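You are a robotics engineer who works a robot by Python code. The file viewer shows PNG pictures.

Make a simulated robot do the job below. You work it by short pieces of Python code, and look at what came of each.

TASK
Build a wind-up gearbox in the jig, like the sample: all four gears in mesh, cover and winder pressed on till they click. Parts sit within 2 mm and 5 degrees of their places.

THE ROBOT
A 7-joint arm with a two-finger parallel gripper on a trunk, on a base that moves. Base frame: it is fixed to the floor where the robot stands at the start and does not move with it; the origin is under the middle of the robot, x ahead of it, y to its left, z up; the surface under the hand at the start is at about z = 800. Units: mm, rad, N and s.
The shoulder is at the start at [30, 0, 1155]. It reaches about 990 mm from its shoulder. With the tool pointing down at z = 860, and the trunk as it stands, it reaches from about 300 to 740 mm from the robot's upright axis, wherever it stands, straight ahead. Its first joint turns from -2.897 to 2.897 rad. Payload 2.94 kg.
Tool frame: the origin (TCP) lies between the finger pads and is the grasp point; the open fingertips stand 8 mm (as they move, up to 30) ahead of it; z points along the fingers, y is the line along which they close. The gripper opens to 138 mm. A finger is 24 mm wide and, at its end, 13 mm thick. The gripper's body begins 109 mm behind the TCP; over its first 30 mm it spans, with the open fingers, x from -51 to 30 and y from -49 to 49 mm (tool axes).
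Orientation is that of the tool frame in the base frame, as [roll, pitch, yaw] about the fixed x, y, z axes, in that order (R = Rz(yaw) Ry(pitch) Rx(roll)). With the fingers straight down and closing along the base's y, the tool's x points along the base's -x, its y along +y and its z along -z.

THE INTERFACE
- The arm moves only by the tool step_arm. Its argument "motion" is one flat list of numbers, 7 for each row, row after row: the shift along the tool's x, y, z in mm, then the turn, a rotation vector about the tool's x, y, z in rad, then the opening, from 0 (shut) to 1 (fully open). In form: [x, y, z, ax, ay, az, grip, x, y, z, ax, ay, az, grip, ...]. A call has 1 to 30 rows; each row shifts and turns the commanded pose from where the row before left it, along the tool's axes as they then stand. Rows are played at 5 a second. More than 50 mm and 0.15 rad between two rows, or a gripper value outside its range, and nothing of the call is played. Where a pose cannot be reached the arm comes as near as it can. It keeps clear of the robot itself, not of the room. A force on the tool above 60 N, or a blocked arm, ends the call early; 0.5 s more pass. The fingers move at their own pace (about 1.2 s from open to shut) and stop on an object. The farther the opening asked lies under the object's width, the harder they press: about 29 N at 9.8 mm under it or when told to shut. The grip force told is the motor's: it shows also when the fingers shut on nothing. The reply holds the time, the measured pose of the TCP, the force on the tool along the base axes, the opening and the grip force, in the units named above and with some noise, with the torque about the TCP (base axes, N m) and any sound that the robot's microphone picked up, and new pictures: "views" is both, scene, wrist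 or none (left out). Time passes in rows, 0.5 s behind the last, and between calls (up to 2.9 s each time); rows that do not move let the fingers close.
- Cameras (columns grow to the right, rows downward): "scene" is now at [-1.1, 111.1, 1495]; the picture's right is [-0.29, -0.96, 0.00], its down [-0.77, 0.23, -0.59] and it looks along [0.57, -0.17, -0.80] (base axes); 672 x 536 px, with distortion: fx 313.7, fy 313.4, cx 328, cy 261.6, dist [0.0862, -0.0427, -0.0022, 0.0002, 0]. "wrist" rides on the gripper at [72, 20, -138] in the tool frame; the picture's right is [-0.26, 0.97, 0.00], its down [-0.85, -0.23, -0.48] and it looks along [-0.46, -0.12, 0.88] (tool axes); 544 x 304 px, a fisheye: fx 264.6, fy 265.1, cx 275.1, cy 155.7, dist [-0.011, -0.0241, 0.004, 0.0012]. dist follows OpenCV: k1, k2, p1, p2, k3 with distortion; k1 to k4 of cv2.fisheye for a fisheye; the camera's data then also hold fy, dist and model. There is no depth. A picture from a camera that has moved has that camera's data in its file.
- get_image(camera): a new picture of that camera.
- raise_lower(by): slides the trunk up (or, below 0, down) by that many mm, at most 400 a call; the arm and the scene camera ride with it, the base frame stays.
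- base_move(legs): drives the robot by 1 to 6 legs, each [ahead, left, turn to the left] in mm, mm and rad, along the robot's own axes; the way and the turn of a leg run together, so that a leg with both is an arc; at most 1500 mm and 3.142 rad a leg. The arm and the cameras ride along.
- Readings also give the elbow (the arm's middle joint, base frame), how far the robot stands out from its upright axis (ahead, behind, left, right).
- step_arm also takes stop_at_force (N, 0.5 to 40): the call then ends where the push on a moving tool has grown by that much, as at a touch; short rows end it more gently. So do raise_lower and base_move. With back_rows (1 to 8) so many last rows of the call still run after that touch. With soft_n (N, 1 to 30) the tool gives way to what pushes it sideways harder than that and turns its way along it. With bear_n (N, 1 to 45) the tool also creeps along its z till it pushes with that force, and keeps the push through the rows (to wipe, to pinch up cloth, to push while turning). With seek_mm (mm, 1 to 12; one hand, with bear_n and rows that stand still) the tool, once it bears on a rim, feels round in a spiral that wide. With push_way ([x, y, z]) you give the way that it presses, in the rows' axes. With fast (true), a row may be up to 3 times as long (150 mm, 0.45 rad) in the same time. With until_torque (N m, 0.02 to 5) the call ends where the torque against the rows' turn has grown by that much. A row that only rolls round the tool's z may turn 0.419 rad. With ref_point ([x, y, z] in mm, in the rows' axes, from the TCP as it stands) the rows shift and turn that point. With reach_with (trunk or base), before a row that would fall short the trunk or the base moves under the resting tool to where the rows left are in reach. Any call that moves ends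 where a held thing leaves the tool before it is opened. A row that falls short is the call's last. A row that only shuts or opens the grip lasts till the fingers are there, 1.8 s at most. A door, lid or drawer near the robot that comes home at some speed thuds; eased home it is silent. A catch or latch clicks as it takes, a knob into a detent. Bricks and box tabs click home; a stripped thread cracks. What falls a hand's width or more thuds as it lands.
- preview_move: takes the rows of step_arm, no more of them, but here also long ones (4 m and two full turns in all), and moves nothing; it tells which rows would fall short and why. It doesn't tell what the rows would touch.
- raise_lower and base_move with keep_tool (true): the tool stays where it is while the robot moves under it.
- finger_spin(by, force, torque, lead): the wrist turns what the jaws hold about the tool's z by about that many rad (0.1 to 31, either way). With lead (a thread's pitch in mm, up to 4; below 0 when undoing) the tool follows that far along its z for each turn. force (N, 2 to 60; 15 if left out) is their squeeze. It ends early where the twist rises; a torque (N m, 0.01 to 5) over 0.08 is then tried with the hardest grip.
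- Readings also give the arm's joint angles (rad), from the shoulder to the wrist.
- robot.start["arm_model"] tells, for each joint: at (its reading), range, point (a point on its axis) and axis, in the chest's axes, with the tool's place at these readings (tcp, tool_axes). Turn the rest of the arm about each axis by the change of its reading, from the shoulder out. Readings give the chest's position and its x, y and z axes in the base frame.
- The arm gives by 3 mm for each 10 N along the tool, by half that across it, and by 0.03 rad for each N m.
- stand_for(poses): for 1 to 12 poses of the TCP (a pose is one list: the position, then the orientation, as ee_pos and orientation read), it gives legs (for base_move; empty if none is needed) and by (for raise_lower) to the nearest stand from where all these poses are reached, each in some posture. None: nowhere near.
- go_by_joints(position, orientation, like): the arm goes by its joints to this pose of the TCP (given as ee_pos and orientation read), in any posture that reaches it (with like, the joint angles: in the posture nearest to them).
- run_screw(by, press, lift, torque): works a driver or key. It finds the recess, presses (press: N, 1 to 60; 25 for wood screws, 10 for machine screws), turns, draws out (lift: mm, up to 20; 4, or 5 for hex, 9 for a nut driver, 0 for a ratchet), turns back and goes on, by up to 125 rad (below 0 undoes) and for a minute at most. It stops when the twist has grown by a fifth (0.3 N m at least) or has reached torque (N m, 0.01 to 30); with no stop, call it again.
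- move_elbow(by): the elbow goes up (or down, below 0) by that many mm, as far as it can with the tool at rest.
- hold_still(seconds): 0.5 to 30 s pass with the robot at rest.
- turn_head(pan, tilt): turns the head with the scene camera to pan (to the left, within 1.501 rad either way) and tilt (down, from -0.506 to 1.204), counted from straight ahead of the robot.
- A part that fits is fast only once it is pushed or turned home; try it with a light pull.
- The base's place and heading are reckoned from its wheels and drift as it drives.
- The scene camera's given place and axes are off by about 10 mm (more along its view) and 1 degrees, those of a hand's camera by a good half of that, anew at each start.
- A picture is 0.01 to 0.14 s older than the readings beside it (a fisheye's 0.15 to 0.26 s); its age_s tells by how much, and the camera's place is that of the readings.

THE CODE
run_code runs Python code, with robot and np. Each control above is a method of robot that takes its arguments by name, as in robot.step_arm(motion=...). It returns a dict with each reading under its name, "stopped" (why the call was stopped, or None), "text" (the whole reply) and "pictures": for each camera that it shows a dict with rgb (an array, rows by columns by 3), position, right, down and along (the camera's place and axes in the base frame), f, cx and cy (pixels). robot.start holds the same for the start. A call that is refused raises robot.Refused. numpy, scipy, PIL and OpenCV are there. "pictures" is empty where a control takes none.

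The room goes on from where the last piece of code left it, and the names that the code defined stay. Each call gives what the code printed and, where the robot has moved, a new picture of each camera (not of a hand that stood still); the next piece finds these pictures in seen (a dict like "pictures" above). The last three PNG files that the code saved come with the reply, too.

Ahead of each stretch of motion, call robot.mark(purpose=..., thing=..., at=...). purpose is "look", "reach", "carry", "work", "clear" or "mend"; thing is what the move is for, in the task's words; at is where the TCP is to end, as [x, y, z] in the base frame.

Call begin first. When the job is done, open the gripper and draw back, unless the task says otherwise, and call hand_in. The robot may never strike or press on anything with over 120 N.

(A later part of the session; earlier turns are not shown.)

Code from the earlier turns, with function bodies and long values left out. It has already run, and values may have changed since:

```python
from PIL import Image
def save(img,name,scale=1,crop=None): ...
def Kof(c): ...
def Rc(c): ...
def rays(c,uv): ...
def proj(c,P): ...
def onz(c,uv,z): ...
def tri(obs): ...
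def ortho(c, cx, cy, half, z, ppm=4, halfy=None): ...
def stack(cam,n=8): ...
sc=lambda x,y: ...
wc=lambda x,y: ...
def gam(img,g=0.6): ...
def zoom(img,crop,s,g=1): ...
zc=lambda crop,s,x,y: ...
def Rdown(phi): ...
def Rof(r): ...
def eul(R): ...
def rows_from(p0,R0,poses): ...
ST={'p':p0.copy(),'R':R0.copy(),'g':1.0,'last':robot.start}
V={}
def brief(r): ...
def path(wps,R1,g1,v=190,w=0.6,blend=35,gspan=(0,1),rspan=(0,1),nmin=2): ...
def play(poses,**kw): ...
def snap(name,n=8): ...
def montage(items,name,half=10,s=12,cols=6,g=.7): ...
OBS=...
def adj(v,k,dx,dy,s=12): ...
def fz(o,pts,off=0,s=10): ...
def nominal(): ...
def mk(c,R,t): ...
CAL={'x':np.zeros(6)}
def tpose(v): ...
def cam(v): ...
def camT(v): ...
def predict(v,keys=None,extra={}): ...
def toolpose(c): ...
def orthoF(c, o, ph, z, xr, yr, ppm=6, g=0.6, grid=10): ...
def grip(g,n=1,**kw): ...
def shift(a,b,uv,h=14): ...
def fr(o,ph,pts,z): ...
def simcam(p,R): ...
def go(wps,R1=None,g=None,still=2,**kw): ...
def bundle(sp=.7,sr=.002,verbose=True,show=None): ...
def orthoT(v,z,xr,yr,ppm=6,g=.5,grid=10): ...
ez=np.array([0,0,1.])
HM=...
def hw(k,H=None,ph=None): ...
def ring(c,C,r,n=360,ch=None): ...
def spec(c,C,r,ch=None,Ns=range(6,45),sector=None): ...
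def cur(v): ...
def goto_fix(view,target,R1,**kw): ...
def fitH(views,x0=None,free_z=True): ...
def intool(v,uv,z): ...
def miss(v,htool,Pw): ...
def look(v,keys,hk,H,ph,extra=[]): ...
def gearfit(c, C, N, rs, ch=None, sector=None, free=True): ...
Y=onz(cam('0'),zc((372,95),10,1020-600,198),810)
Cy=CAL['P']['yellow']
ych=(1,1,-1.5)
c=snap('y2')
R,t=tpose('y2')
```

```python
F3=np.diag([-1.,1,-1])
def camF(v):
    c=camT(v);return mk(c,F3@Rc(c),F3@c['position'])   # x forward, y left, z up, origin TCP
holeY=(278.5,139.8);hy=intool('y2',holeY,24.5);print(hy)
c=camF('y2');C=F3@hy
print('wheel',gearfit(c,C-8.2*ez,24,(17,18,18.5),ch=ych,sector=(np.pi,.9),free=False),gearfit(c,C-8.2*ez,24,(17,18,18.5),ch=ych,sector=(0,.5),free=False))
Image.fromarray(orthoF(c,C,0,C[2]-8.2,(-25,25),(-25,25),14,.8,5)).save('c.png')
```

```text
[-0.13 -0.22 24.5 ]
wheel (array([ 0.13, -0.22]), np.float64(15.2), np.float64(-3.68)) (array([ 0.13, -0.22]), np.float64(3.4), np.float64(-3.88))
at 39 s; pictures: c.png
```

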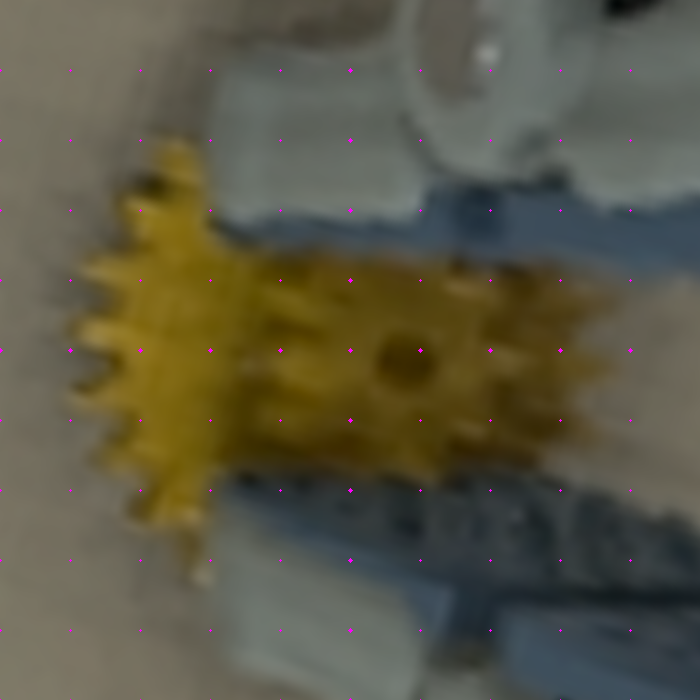

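```python
H1,ph1=fitH(['j5','w4','w5','w7'])
T=hw('pin2',H1,ph1);print(T)
robot.mark(purpose='carry',thing='yellow gear to the second axle',at=[float(T[0]),float(T[1]),853])
p=ST['p']
go([(p[0],p[1]-5,892),(T[0]+2,T[1]+5,902),(T[0]+.3,T[1]+.3,871)],Rdown(np.radians(-80.2)),v=190,rspan=(.06,.92),blend=40)
c=snap('y3')
KS=['jigscrew','jt2','sampc1','sampc2','sampost','sampostR','sampscrew','sampc4']
look('y3',KS,['post0','pin1','pin3','pin4','postR'],H1,ph1,[('hole',holeY)])
Image.fromarray(zoom(c['rgb'],(225,50,345,210),7,.6)).save('c.png')
```

```text
H [ 516.53 -292.73  807.97] -76.93630815755878 res [ 0.39  0.11 -0.4   0.23  0.05  0.31 -0.12 -0.23 -0.47  0.08  0.17  0.    0.03  0.41 -0.09 -0.04  0.04 -0.08  0.19  0.13 -0.18  0.14  0.15  0.12 -0.38 -0.3
 -0.06  0.13 -0.13 -0.17 -0.3  -0.17 -0.2  -0.34  0.24 -0.32  0.53 -0.14  0.33 -0.29  0.3   0.53]
[ 522.33 -317.74  827.9 ]
t 43.6 pos [522.1, -315.5, 871.0] ori [3.137, 0.004, 1.741] F [0.1, -0.1, 0.1] M [0.0, 0.02, 0.04] w 16.6 gf 28.8 stopped None
  | mean force: [-0.12, 0.54, -0.33] | joints allow a turn about the tool's z of: [2.793, -4.363]
  err [-0.53  1.94  0.  ] rot mrad [-3.16 -5.21 -0.83]
y3 cam in tool [  70.36   20.22 -137.09] along [-458.3  -125.42  879.97]
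at 44 s; pictures: scene, wrist, a.png, c.png
```

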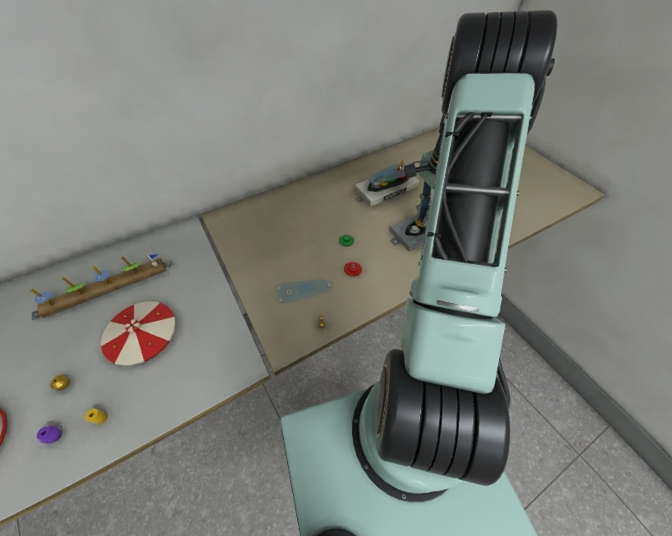

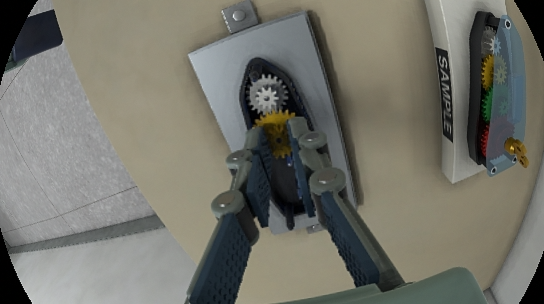

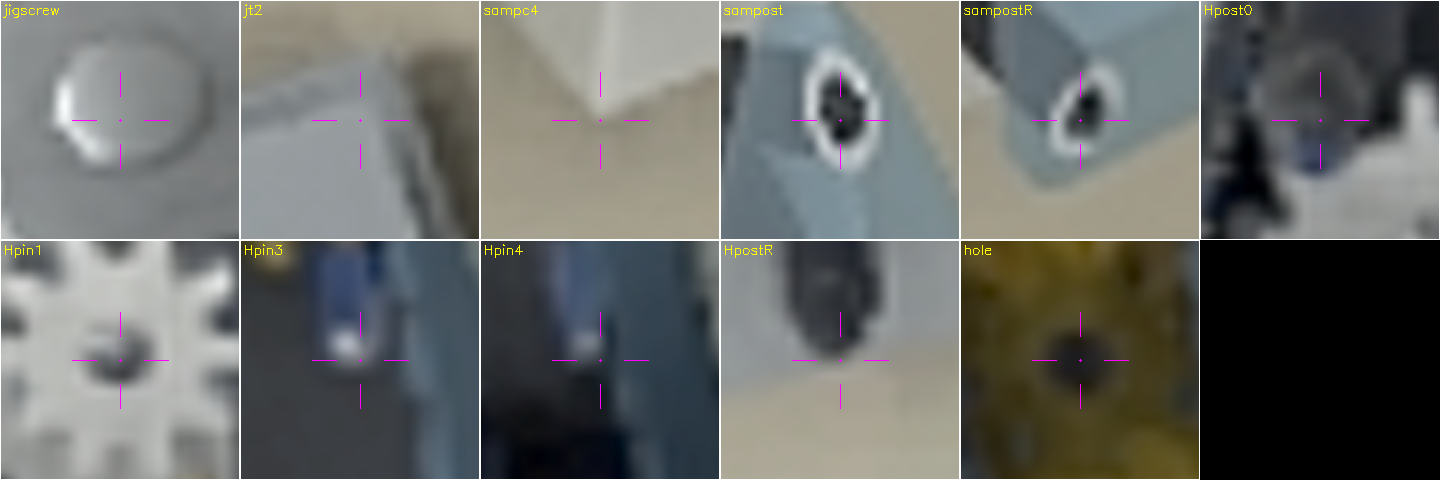

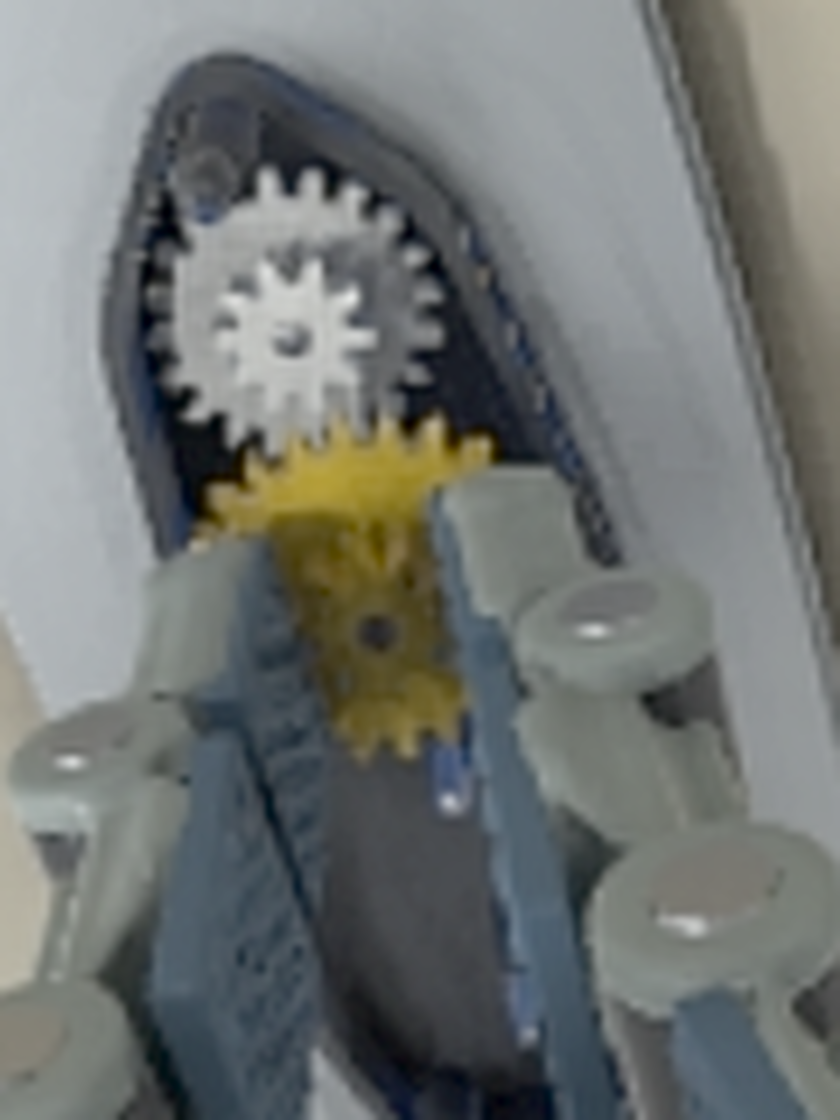

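```python
for k,d in {'jigscrew':(10,-16),'jt2':(6,-6),'sampc4':(0,-2),'sampost':(2,-9),'sampostR':(4,-9),'Hpost0':(-6,-10),'Hpin1':(-2,-8),'Hpin3':(-10,-10),'Hpin4':(-10,-10),'HpostR':(-6,-12)}.items(): adj('y3',k,*d)
wh3=(OBS['y3']['Hpin1'][0],OBS['y3']['Hpin1'][1]+.2)
bundle(verbose=False);H1,ph1=fitH(['j5','w4','w5','w7','y3'])
print(CAL['dv']['y3'])
hy=intool('y3',holeY,24.5);hb=np.array([hy[0],hy[1],36.6]);d=miss('y3',hb,hw('pin2',H1,ph1))
c=cam('y3');C1=onz(c,wh3,824.5);print(C1,hw('pin1',H1,ph1))
print('white pinion',gearfit(c,C1,10,(6.5,7.5,8),free=False),gearfit(c,C1,10,(6.5,7.5,8),sector=(ph1+np.pi,2),free=False),gearfit(c,C1,10,(6.5,7.5,8)))
R,t=tpose('y3');Cw_=t+R@(hy+[0,0,8.2])
print('yellow wheel',gearfit(c,Cw_,24,(17,18,18.5),ch=ych,sector=(ph1+np.pi,.9),free=False),gearfit(c,Cw_,24,(17,18,18.5),ch=ych,sector=(ph1,.5),free=False))
def meshmiss(pin_phase,wheel_phase,N,ph):
    # returns turn (deg, ccw) that the wheel needs
    ax=np.degrees(ph);e1=(pin_phase-ax+18)%36-18;pit=360/N
    want=-e1*10/N;gap=wheel_phase+pit/2-(ax+180)
    return (want-gap+pit/2)%pit-pit/2
```

```text
H [ 516.44 -292.67  807.88] -76.93782842729534 res [ 0.45  0.26 -0.38  0.38  0.07  0.44 -0.1  -0.12 -0.46  0.17  0.18  0.08  0.06  0.5  -0.19 -0.02 -0.05 -0.08  0.1   0.13 -0.26  0.13  0.05  0.1  -0.48 -0.36
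 -0.15  0.06 -0.22 -0.25 -0.38 -0.25 -0.3  -0.34  0.14 -0.33  0.44 -0.16  0.24 -0.32  0.22  0.5   0.19 -0.3  -0.13 -0.34  0.46 -0.06  0.43  0.04  0.05  0.26]
[ 0.14 -0.62  0.18 -0.26  1.3   1.34]
missing (world) [-0.49 -0.78 -6.12] along/left 0.6500896881687985 -0.6510338027021259
[ 516.53 -292.86  824.5 ] [ 516.44 -292.67  823.73]
white pinion (array([ 516.53, -292.86]), np.float64(19.9), np.float64(-4.67)) (array([ 516.53, -292.86]), np.float64(24.6), np.float64(-4.61)) (array([ 516.56, -292.85]), np.float64(19.9), np.float64(-4.61))
yellow wheel (array([ 522.71, -316.9 ]), np.float64(19.6), np.float64(5.79)) (array([ 522.71, -316.9 ]), np.float64(12.8), np.float64(5.25))
at 44 s; pictures: none, as the robot has not moved
```

```python
print(meshmiss(-5.2,5.6,24,ph1))
robot.mark(purpose='work',thing='slide the yellow gear into mesh',at=[float(T[0]),float(T[1]),853])
q=ST['p']+[d[0]*.9,d[1]*.9,0]
ps=[(q-z*ez,ST['R'],ST['g']) for z in (1,3,5,6.5,8,9.5,11,12.5,14.5,16.5,18,19.5,21,22.5,24)]
r=play(ps,stop_at_force=4)
c=snap('y4')
Image.fromarray(zoom(c['rgb'],(225,50,345,210),7,.6)).save('c.png')
```

```text
0.07140972799827239
t 46.8 pos [521.7, -317.5, 854.1] ori [3.137, 0.004, 1.741] F [-0.1, 0.4, 0.9] M [0.02, -0.02, 0.01] w 16.6 gf 29.2 stopped stopped in row 13: the force on the tool changed by as much as was asked; the commanded pose now lies on the row's line, as far along as the tool got
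  | joints allow a turn about the tool's z of: [2.793, -4.363] | stopped in row 13: the force on the tool changed by as much as was asked; the commanded pose now lies on the row's line, as far along as the tool got
  err [-0.5   0.65  7.1 ] rot mrad [-3.16 -5.21 -0.83]
y4 cam in tool [  71.74   19.25 -138.2 ] along [-458.75 -126.31  879.47]
at 47 s; pictures: scene, wrist, c.png
```

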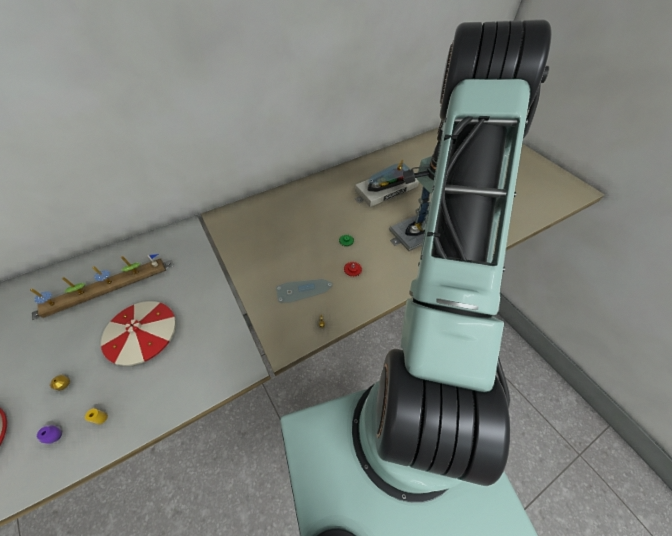

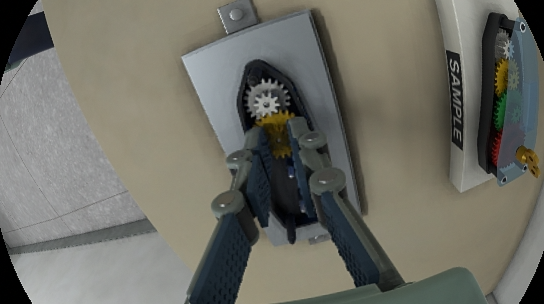

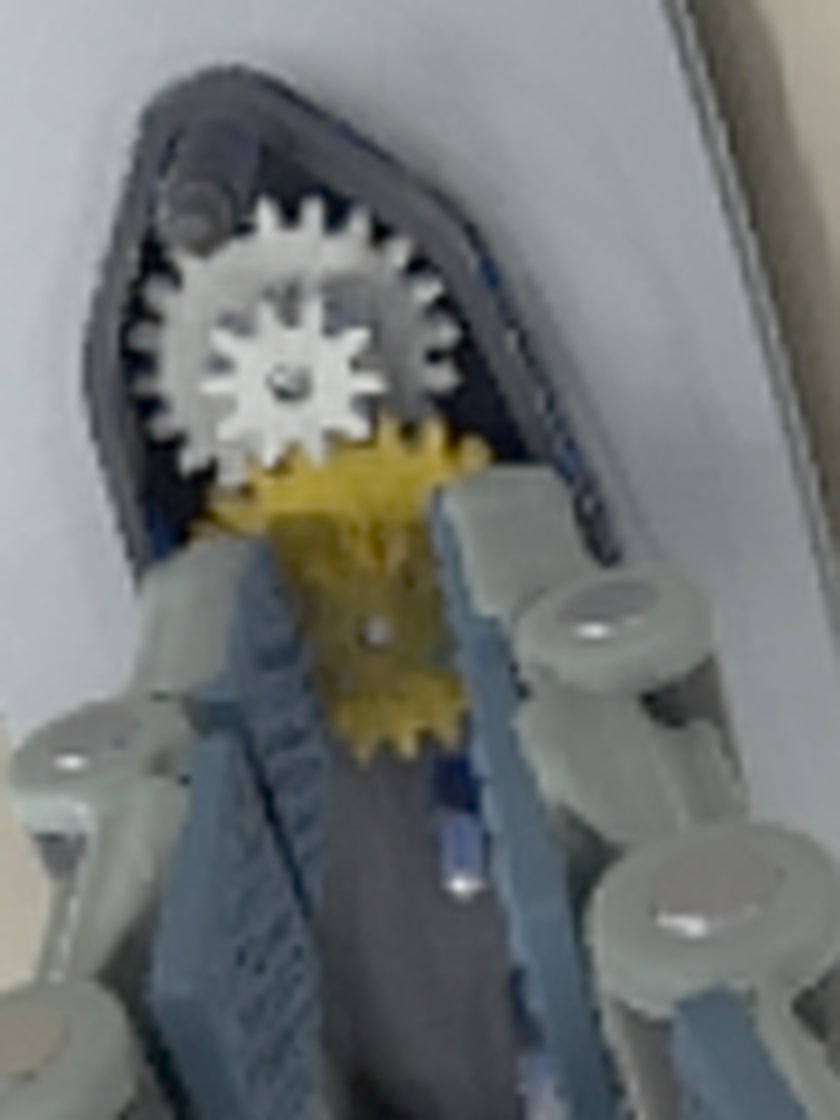

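```python
robot.mark(purpose='clear',thing='yellow gear',at=[float(x) for x in ST['p']+[0,0,30]])
p=ST['p'];R=ST['R']
play([(p+.6*ez,R,.15),(p+1*ez,R,.2),(p+2*ez,R,.22),(p+9*ez,R,.24),(p+21*ez,R,.25),(p+30*ez,R,.25)])
Cg=CAL['P']['green']
# pinion phase of the green gear from earlier pictures
for v in ['h2','h4','w1']: print(v,gearfit(cam(v),Cg,10,(6.5,7.5,8),free=False),spec(cam(v),Cg-8.2*ez,21.7,ch=(-1,1.5,-.5)))
save(stack('wrist',4)['rgb'],'a.png',7,(225,50,345,210))
```

```text
t 48.7 pos [521.1, -315.8, 883.5] ori [3.137, 0.004, 1.741] F [-0.3, 0.3, -0.7] M [0.01, 0.01, 0.01] w 34.2 gf 0.1 stopped None
  | joints allow a turn about the tool's z of: [2.793, -4.363]
  err [-0.6  1.7 -0.6] rot mrad [-3.16 -5.21 -0.83]
h2 (array([546.8 , -96.14]), np.float64(7.9), np.float64(-9.83)) [(28, np.float64(1.6), np.float64(1.8)), (6, np.float64(0.9), np.float64(15.3)), (7, np.float64(0.9), np.float64(-23.0))]
h4 (array([546.8 , -96.14]), np.float64(8.7), np.float64(-9.91)) [(28, np.float64(2.8), np.float64(2.0)), (30, np.float64(1.4), np.float64(5.5)), (29, np.float64(0.9), np.float64(4.4))]
w1 (array([546.8 , -96.14]), np.float64(3.9), np.float64(-8.68)) [(28, np.float64(0.8), np.float64(2.2)), (30, np.float64(0.5), np.float64(0.9)), (10, np.float64(0.4), np.float64(10.4))]
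at 49 s; pictures: scene, wrist, a.png
```

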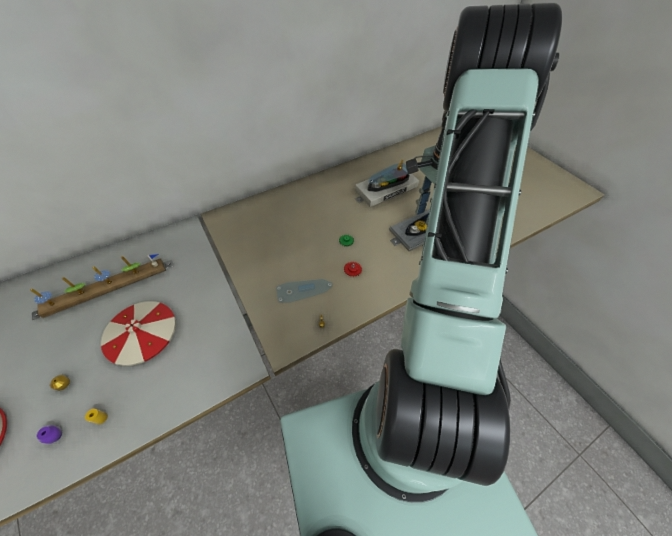

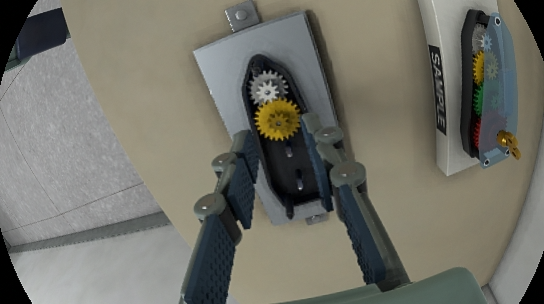

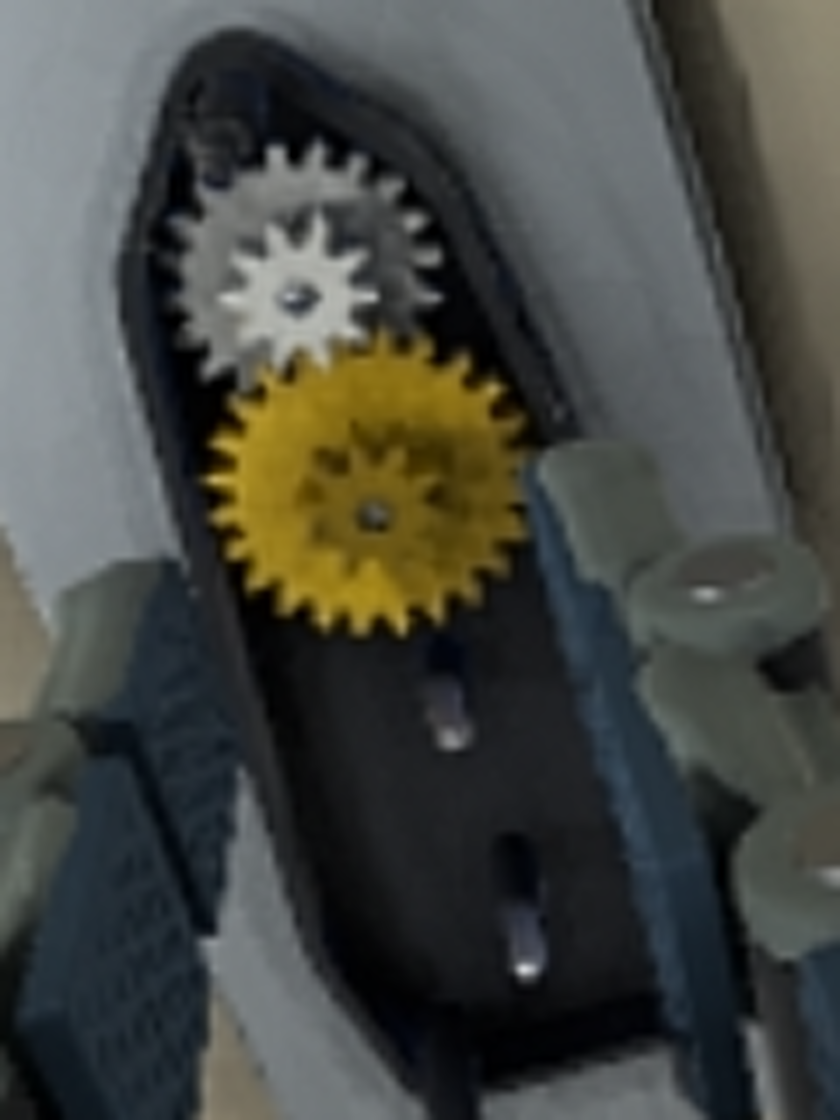

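```python
robot.mark(purpose='reach',thing='green gear',at=[546.8,-96.1,835.4])
bias=np.array([-.8,1.4,-.3])
q=np.array([Cg[0],Cg[1],835.4])-bias
go([(q[0],q[1]-12,889),q+[0,0,22],q],Rdown(np.radians(-81.7)),0.2,v=150,blend=40,still=1)
c=snap('g1');R,t=tpose('g1');print('expected in tool',R.T@(Cg-t))
Image.fromarray(zoom(c['rgb'],(225,90,345,200),9,.7)).save('c.png')
montage([('g',c,proj(cam('g1'),Cg))],'a.png',cols=1,half=20)
```

```text
t 51.6 pos [546.7, -98.8, 834.6] ori [3.139, -0.001, 1.716] F [0.4, 0.0, 0.9] M [0.0, -0.04, -0.04] w 27.7 gf 0.0 stopped None
  | joints allow a turn about the tool's z of: [2.443, -5.061]
  err [-0.9  -1.26 -1.1 ] rot mrad [ 1.36 -2.42  0.34]
g1 cam in tool [  73.87   20.74 -138.57] along [-459.89 -123.37  879.42]
expected in tool [ 1.56 -0.47 24.74]
at 52 s; pictures: scene, wrist, c.png, a.png
```

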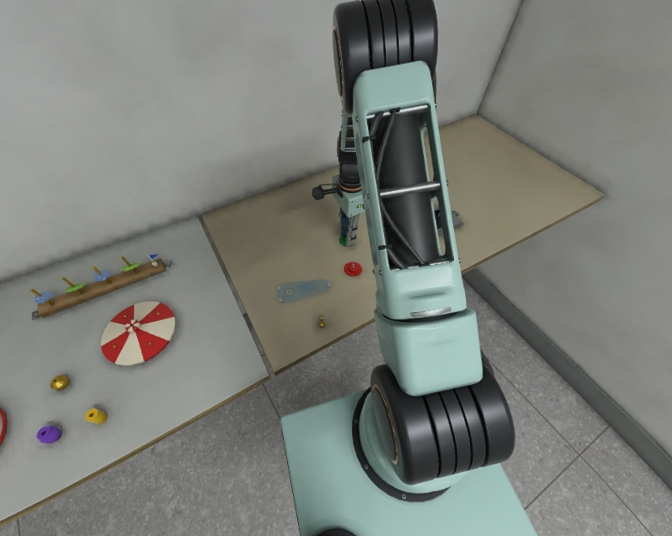

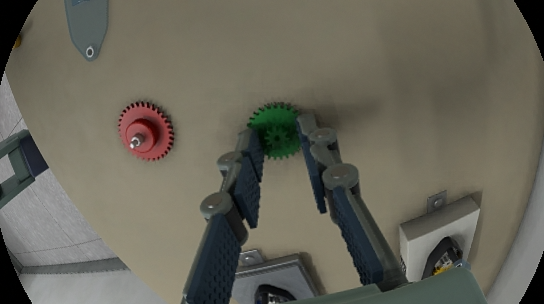

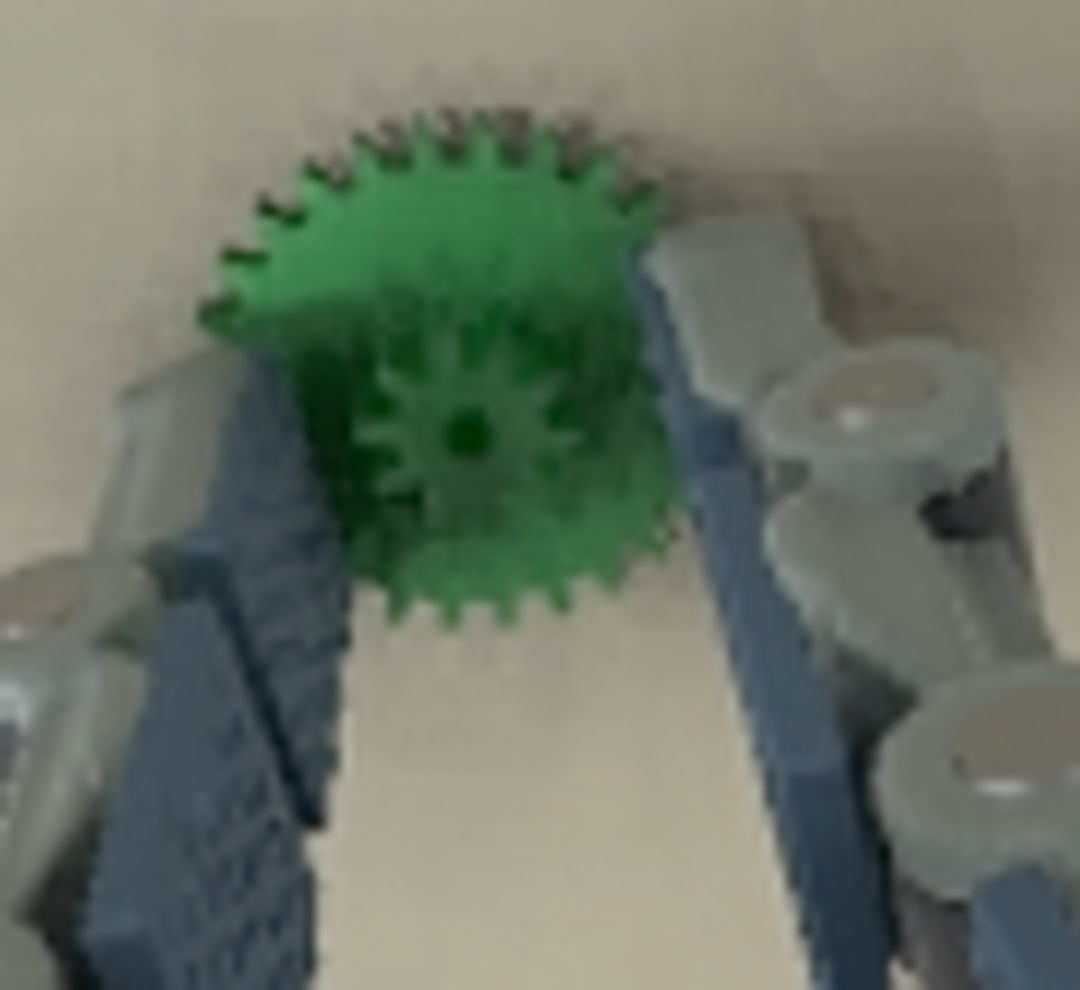

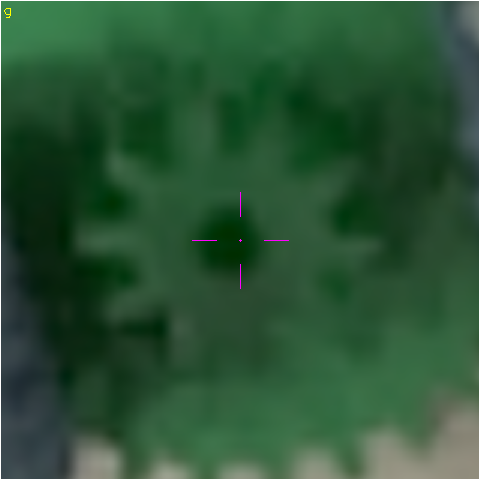

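```python
grip(0.03,2)
c=snap('g2')
Image.fromarray(zoom(c['rgb'],(225,90,345,200),9,.7)).save('c.png')
montage([('g',c,(277.8,137.8))],'a.png',cols=1,half=20,g=.5)
Image.fromarray(np.hstack([zoom(V['g2']['rgb'],(112,100,172,165),10,.8),zoom(V['w3']['rgb'],(357,125,417,190),10,.8)])).save('b.png')
```

```text
t 52.6 pos [546.7, -98.8, 834.6] ori [3.139, -0.001, 1.716] F [0.6, -0.4, -0.6] M [0.02, 0.01, 0.04] w 16.7 gf 28.8 stopped None
  | mean force: [-0.1, 0.21, 0.01] | joints allow a turn about the tool's z of: [2.443, -5.061]
  err [-0.9  -1.26 -1.1 ] rot mrad [ 1.36 -2.42  0.34]
g2 cam in tool [  73.87   20.74 -138.57] along [-459.79 -123.36  879.42]
at 53 s; pictures: scene, wrist, c.png, a.png, b.png
```

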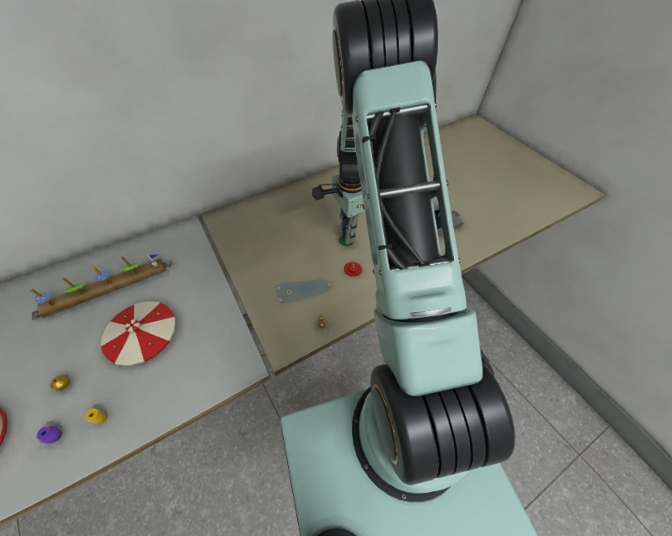

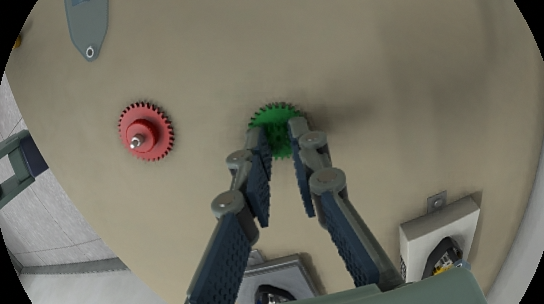

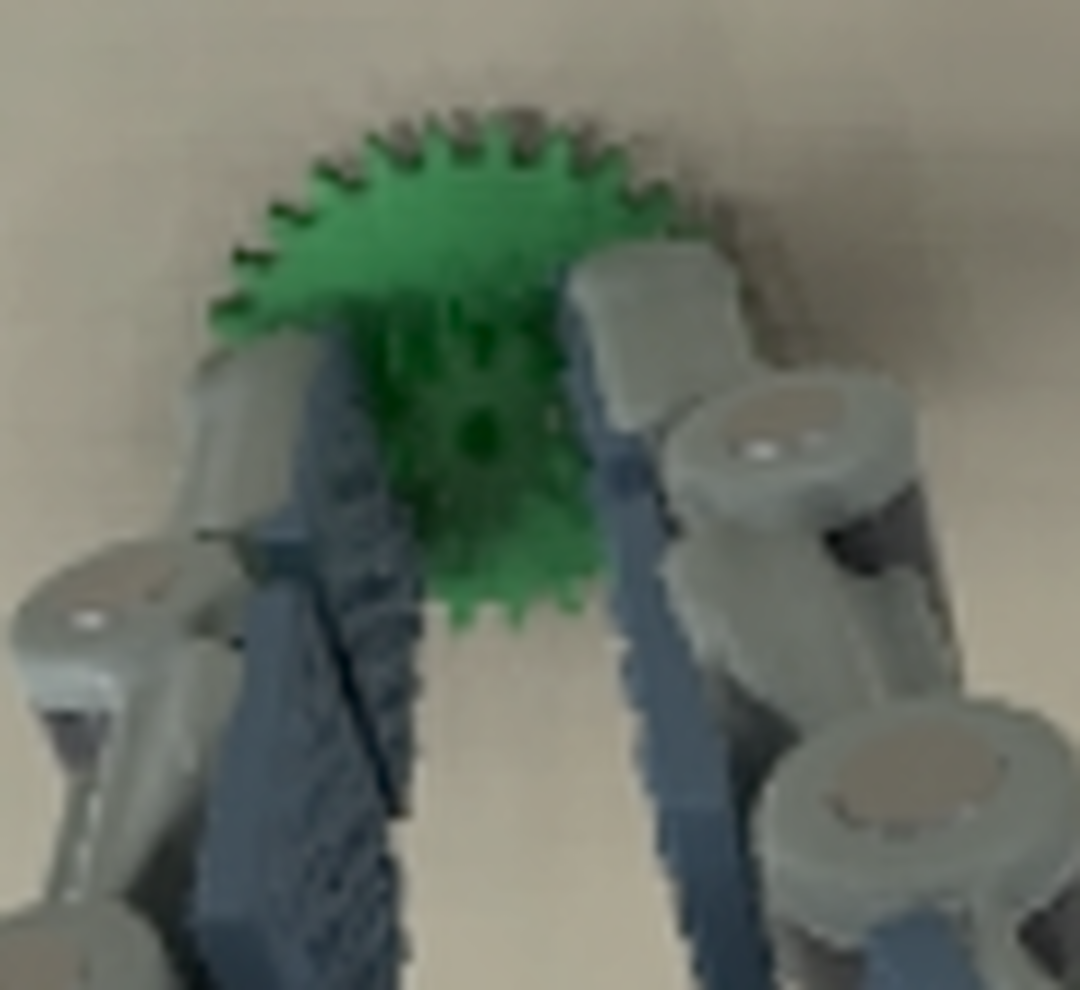

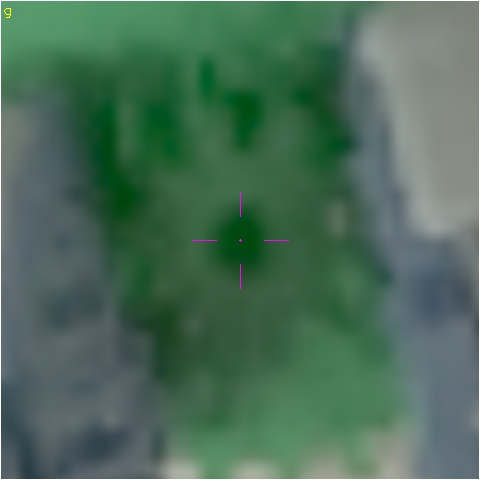

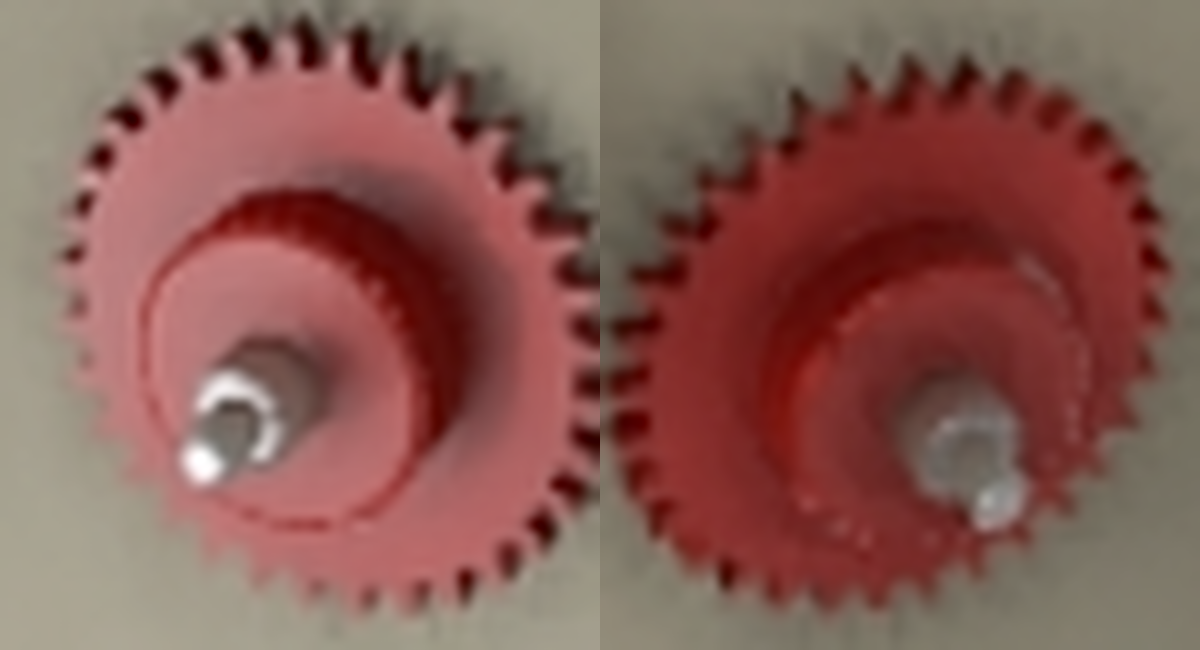

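```python
holeG=(277.8,137.8);hg=intool('g2',holeG,24.5);print(hg)
c=camF('g2');C=F3@hg;gch=(-1,1.5,-.5)
f1=gearfit(c,C-8.2*ez,28,(20,21,21.5),ch=gch,sector=(np.pi,.9),free=False);f2=gearfit(c,C-8.2*ez,28,(20,21,21.5),ch=gch,sector=(0,.4),free=False);print(f1,f2)
print('free',gearfit(camF('g1'),C-8.2*ez,28,(20,21,21.5),ch=gch))
HM['pin3'][0]=54.7
turn=meshmiss(-80.0,f1[2]+np.degrees(ph1),28,ph1);hd=np.degrees(ph1)+turn;print('heading',hd)
T=hw('pin3',H1,ph1);R1=Rdown(np.radians(hd));Tt=T-R1@np.array([hg[0],hg[1],36.6]);print(T,Tt)
robot.mark(purpose='carry',thing='green gear to the third axle',at=[float(Tt[0]),float(Tt[1]),857.5])
p=ST['p'];q=Tt+[.7,-.3,6.5]
go([(p[0],p[1]-5,894),(q[0],q[1]+5,904),q],R1,v=170,rspan=(.1,.9),blend=40)
c=snap('g3')
look('g3',KS,['post0','pin1','pin2','pin4','postR'],H1,ph1,[('hole',holeG)])
Image.fromarray(zoom(c['rgb'],(215,20,345,210),6,.6)).save('c.png')
```

```text
[ 1.46 -0.28 24.5 ]
(array([-1.46, -0.28]), np.float64(9.4), np.float64(-6.36)) (array([-1.46, -0.28]), np.float64(6.2), np.float64(6.38))
free (array([-1.77, -1.14]), np.float64(4.4), np.float64(-6.25))
heading -75.9127671513294
[ 528.8  -345.96  831.55] [ 529.43 -347.3   868.15]
t 55.7 pos [529.8, -347.7, 875.3] ori [3.138, 0.007, 1.815] F [0.5, 0.3, 0.2] M [0.01, -0.04, 0.01] w 16.7 gf 28.8 stopped None
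  | mean force: [0.25, -0.23, 0.01] | joints allow a turn about the tool's z of: [2.793, -4.189]
  err [-0.33 -0.1   0.65] rot mrad [-5.92 -5.18 -1.65]
g3 cam in tool [  71.45   20.5  -137.43] along [-458.28 -127.44  879.68]
at 56 s; pictures: scene, wrist, a.png, c.png
```

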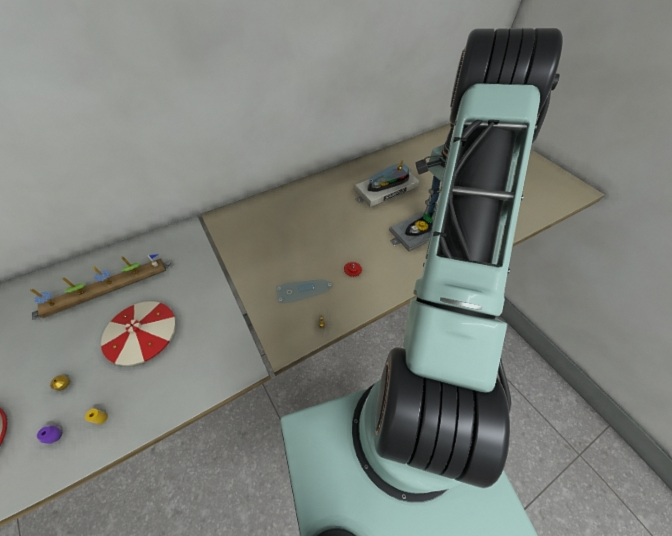

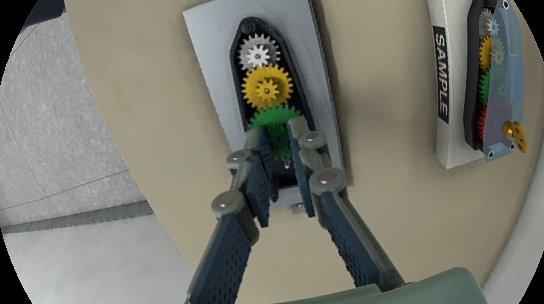

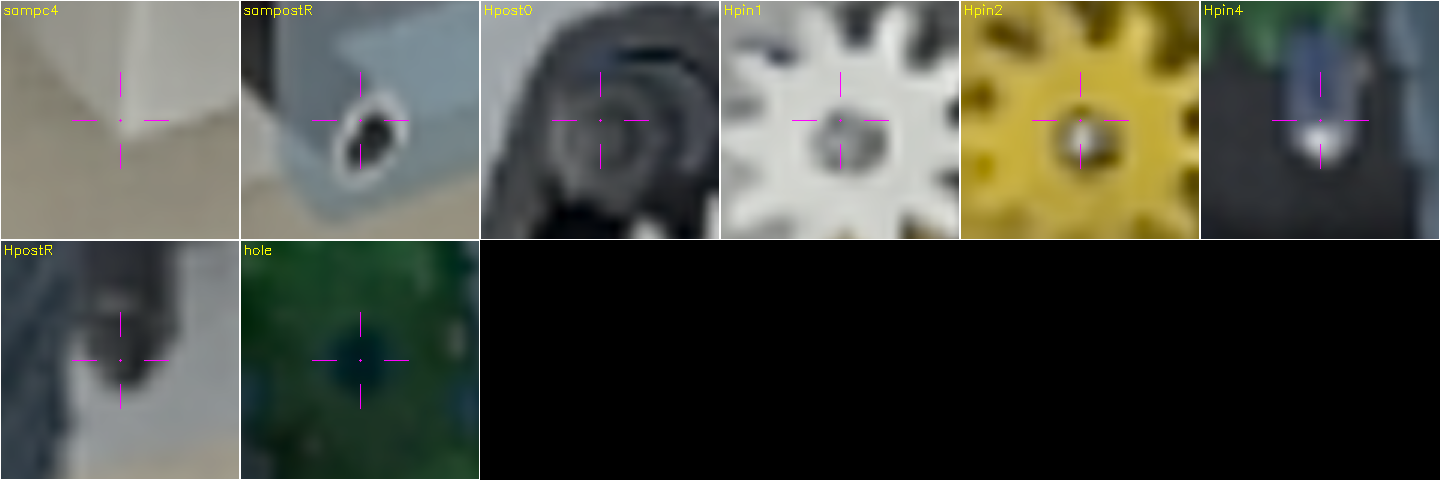

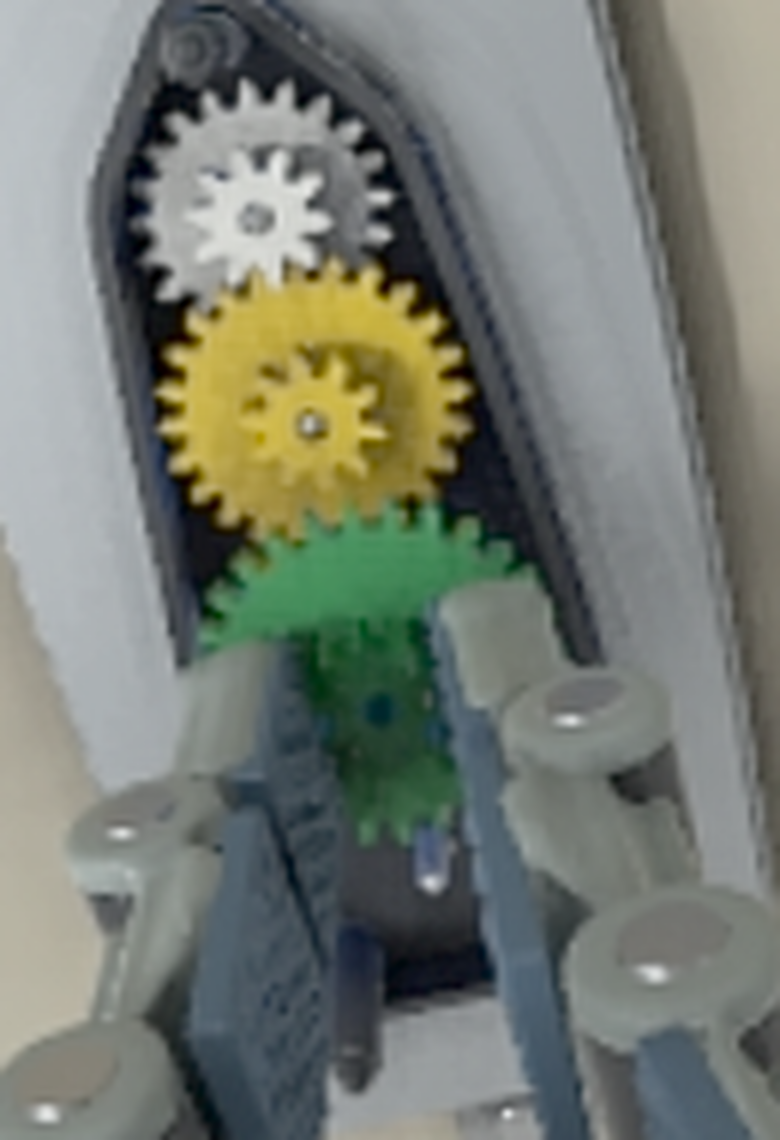

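```python
for k,d in {'sampc4':(8,20),'sampostR':(10,21),'Hpost0':(6,14),'Hpin1':(9,20),'Hpin2':(6,18),'Hpin4':(3,22),'HpostR':(6,16)}.items(): adj('g3',k,*d)
OBS['g3']['sampost']=(505.5,5.0)
montage([('s',V['g3'],OBS['g3']['sampost'])],'a.png',cols=1)
OBS['g3'].pop('sampost')
bundle(verbose=False);H1,ph1=fitH(['j5','w4','w5','w7','y3','g3']);print(CAL['dv']['g3'])
Hg,phg=fitH(['g3'])
hg=intool('g3',holeG,24.5);hb=np.array([hg[0],hg[1],36.6]);d=miss('g3',hb,hw('pin3',H1,ph1));miss('g3',hb,hw('pin3',Hg,phg))
c=cam('g3');C2=onz(c,OBS['g3']['Hpin2'],828.5);print(C2,hw('pin2',H1,ph1))
fp=gearfit(c,C2,10,(6.5,7.5,8),free=False);print('yellow pinion',fp,gearfit(c,C2,10,(6.5,7.5,8),sector=(ph1+np.pi,2),free=False),'wheel',gearfit(c,C2-8.2*ez,24,(17,18,18.5),ch=ych))
R,t=tpose('g3');Cw_=t+R@(hg+[0,0,8.2])
fw=gearfit(c,Cw_,28,(20,21,21.5),ch=gch,sector=(ph1+np.pi,.9),free=False);print('green wheel',fw,'turn',meshmiss(fp[2],fw[2],28,ph1))
```

```text
H [ 516.51 -292.81  808.09] -76.95052047947401 res [ 0.48  0.11 -0.37  0.24  0.07  0.32 -0.22 -0.55 -0.5   0.08  0.13  0.01 -0.    0.41 -0.13  0.06 -0.1  -0.29  0.12  0.16 -0.25  0.15  0.11  0.23 -0.43 -0.25
 -0.2  -0.12 -0.19 -0.16 -0.36 -0.18 -0.24 -0.25  0.18 -0.26  0.39 -0.37  0.26 -0.27  0.23  0.53  0.23 -0.25 -0.1  -0.3   0.36 -0.32  0.43  0.08  0.04  0.28
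  0.01  0.34 -0.23 -0.14  0.04  0.22  0.25  0.04 -0.08  0.51]
[-0.26  0.84 -0.99  0.52  0.86  0.3 ]
H [ 516.52 -292.76  807.77] -76.99122169130071 res [ 0.11  0.24 -0.18 -0.27  0.04  0.04  0.18 -0.22 -0.16  0.22]
missing (world) [-0.58 -0.45 -5.48] along/left 0.30313773505862923 -0.6690150373979669
missing (world) [-0.6  -0.4  -5.81] along/left 0.2568510785480168 -0.6779806471453272
[ 522.3  -317.53  828.5 ] [ 522.3  -317.82  828.02]
yellow pinion (array([ 522.3 , -317.53]), np.float64(13.8), np.float64(-7.72)) (array([ 522.3 , -317.53]), np.float64(15.5), np.float64(-7.46)) wheel (array([ 522.44, -317.79]), np.float64(25.7), np.float64(5.47))
green wheel (array([ 529.43, -345.63]), np.float64(9.8), np.float64(-5.16)) turn -0.08713493642902215
at 56 s; pictures: a.png
```

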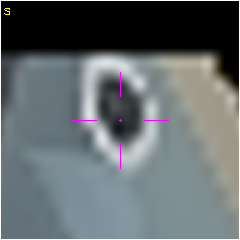

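```python
robot.mark(purpose='work',thing='slide the green gear into mesh',at=[float(Tt[0]),float(Tt[1]),858])
q=ST['p']+[d[0]*.9,d[1]*.9,0]
ps=[(q-z*ez,ST['R'],ST['g']) for z in (1,3,5,6.5,8,9.5,11,12.5,14.5,16.5,18,19.5,21,22.5,24)]
r=play(ps,stop_at_force=4)
c=snap('g4')
Image.fromarray(zoom(c['rgb'],(215,20,345,210),6,.6)).save('c.png')
```

```text
t 57.3 pos [528.1, -348.4, 870.1] ori [3.138, 0.007, 1.815] F [0.7, 0.5, -0.5] M [0.0, 0.02, 0.02] w 16.7 gf 29.0 stopped stopped in row 5: the force on the tool changed by as much as was asked; the commanded pose now lies on the row's line, as far along as the tool got
  | joints allow a turn about the tool's z of: [2.793, -4.189] | stopped in row 5: the force on the tool changed by as much as was asked; the commanded pose now lies on the row's line, as far along as the tool got
  err [-1.51 -0.39 19.45] rot mrad [-5.92 -5.18 -1.65]
g4 cam in tool [  72.29   20.4  -138.34] along [-458.69 -125.38  879.69]
at 57 s; pictures: scene, wrist, c.png
```

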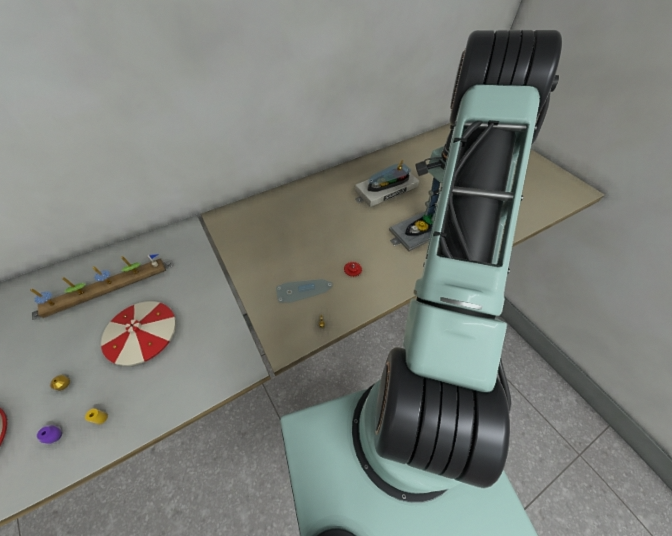

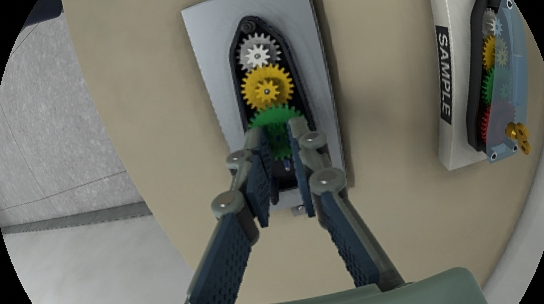

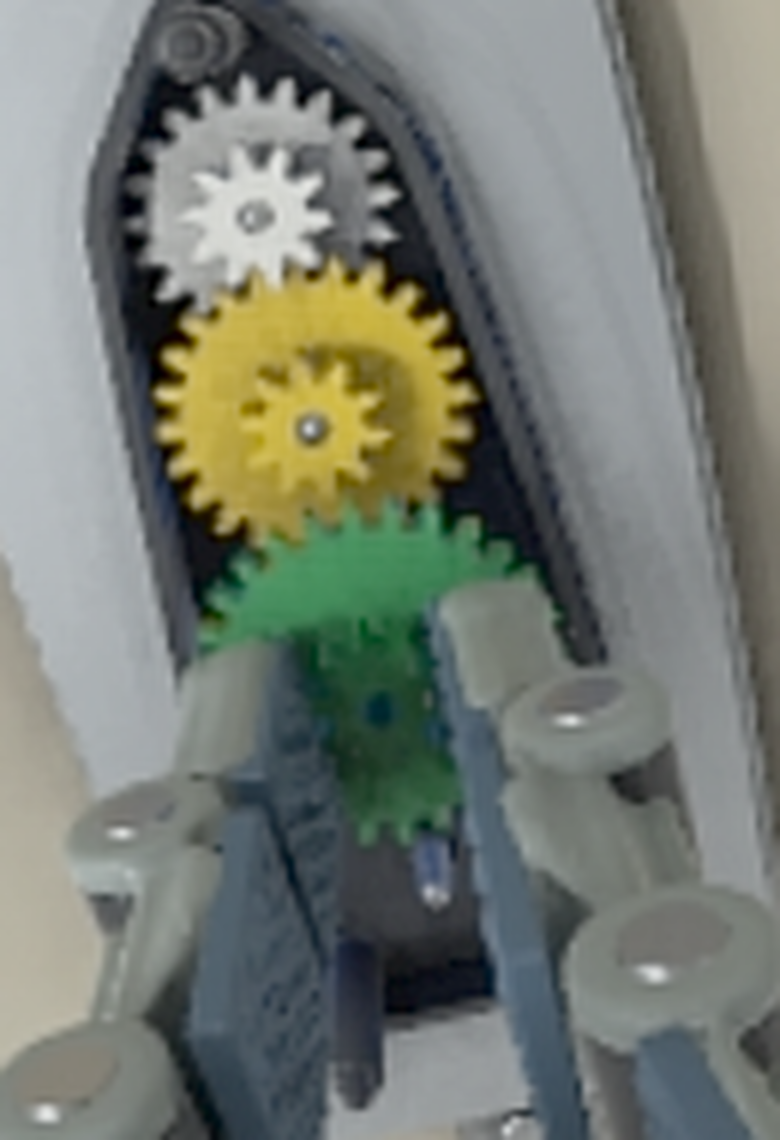

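```python
look('g4',KS,['post0','pin1','pin2','pin4','postR'],H1,ph1,[('hole',holeG)])
for k in ['Hpost0','Hpin1','Hpin2','Hpin4','HpostR','sampostR']:
    print(k,np.array(OBS['g3'][k])+shift(V['g3'],V['g4'],OBS['g3'][k],7)-OBS['g4'][k])
print('hole',shift(V['g3'],V['g4'],(278,108),8))
```

```text
Hpost0 [-2.26  0.42]
Hpin1 [-1.62  0.67]
Hpin2 [-1.71  0.4 ]
Hpin4 [-1.84  0.7 ]
HpostR [-1.36 -0.07]
sampostR [-3.88 -2.65]
hole [0.26 0.17]
at 57 s; pictures: a.png
```

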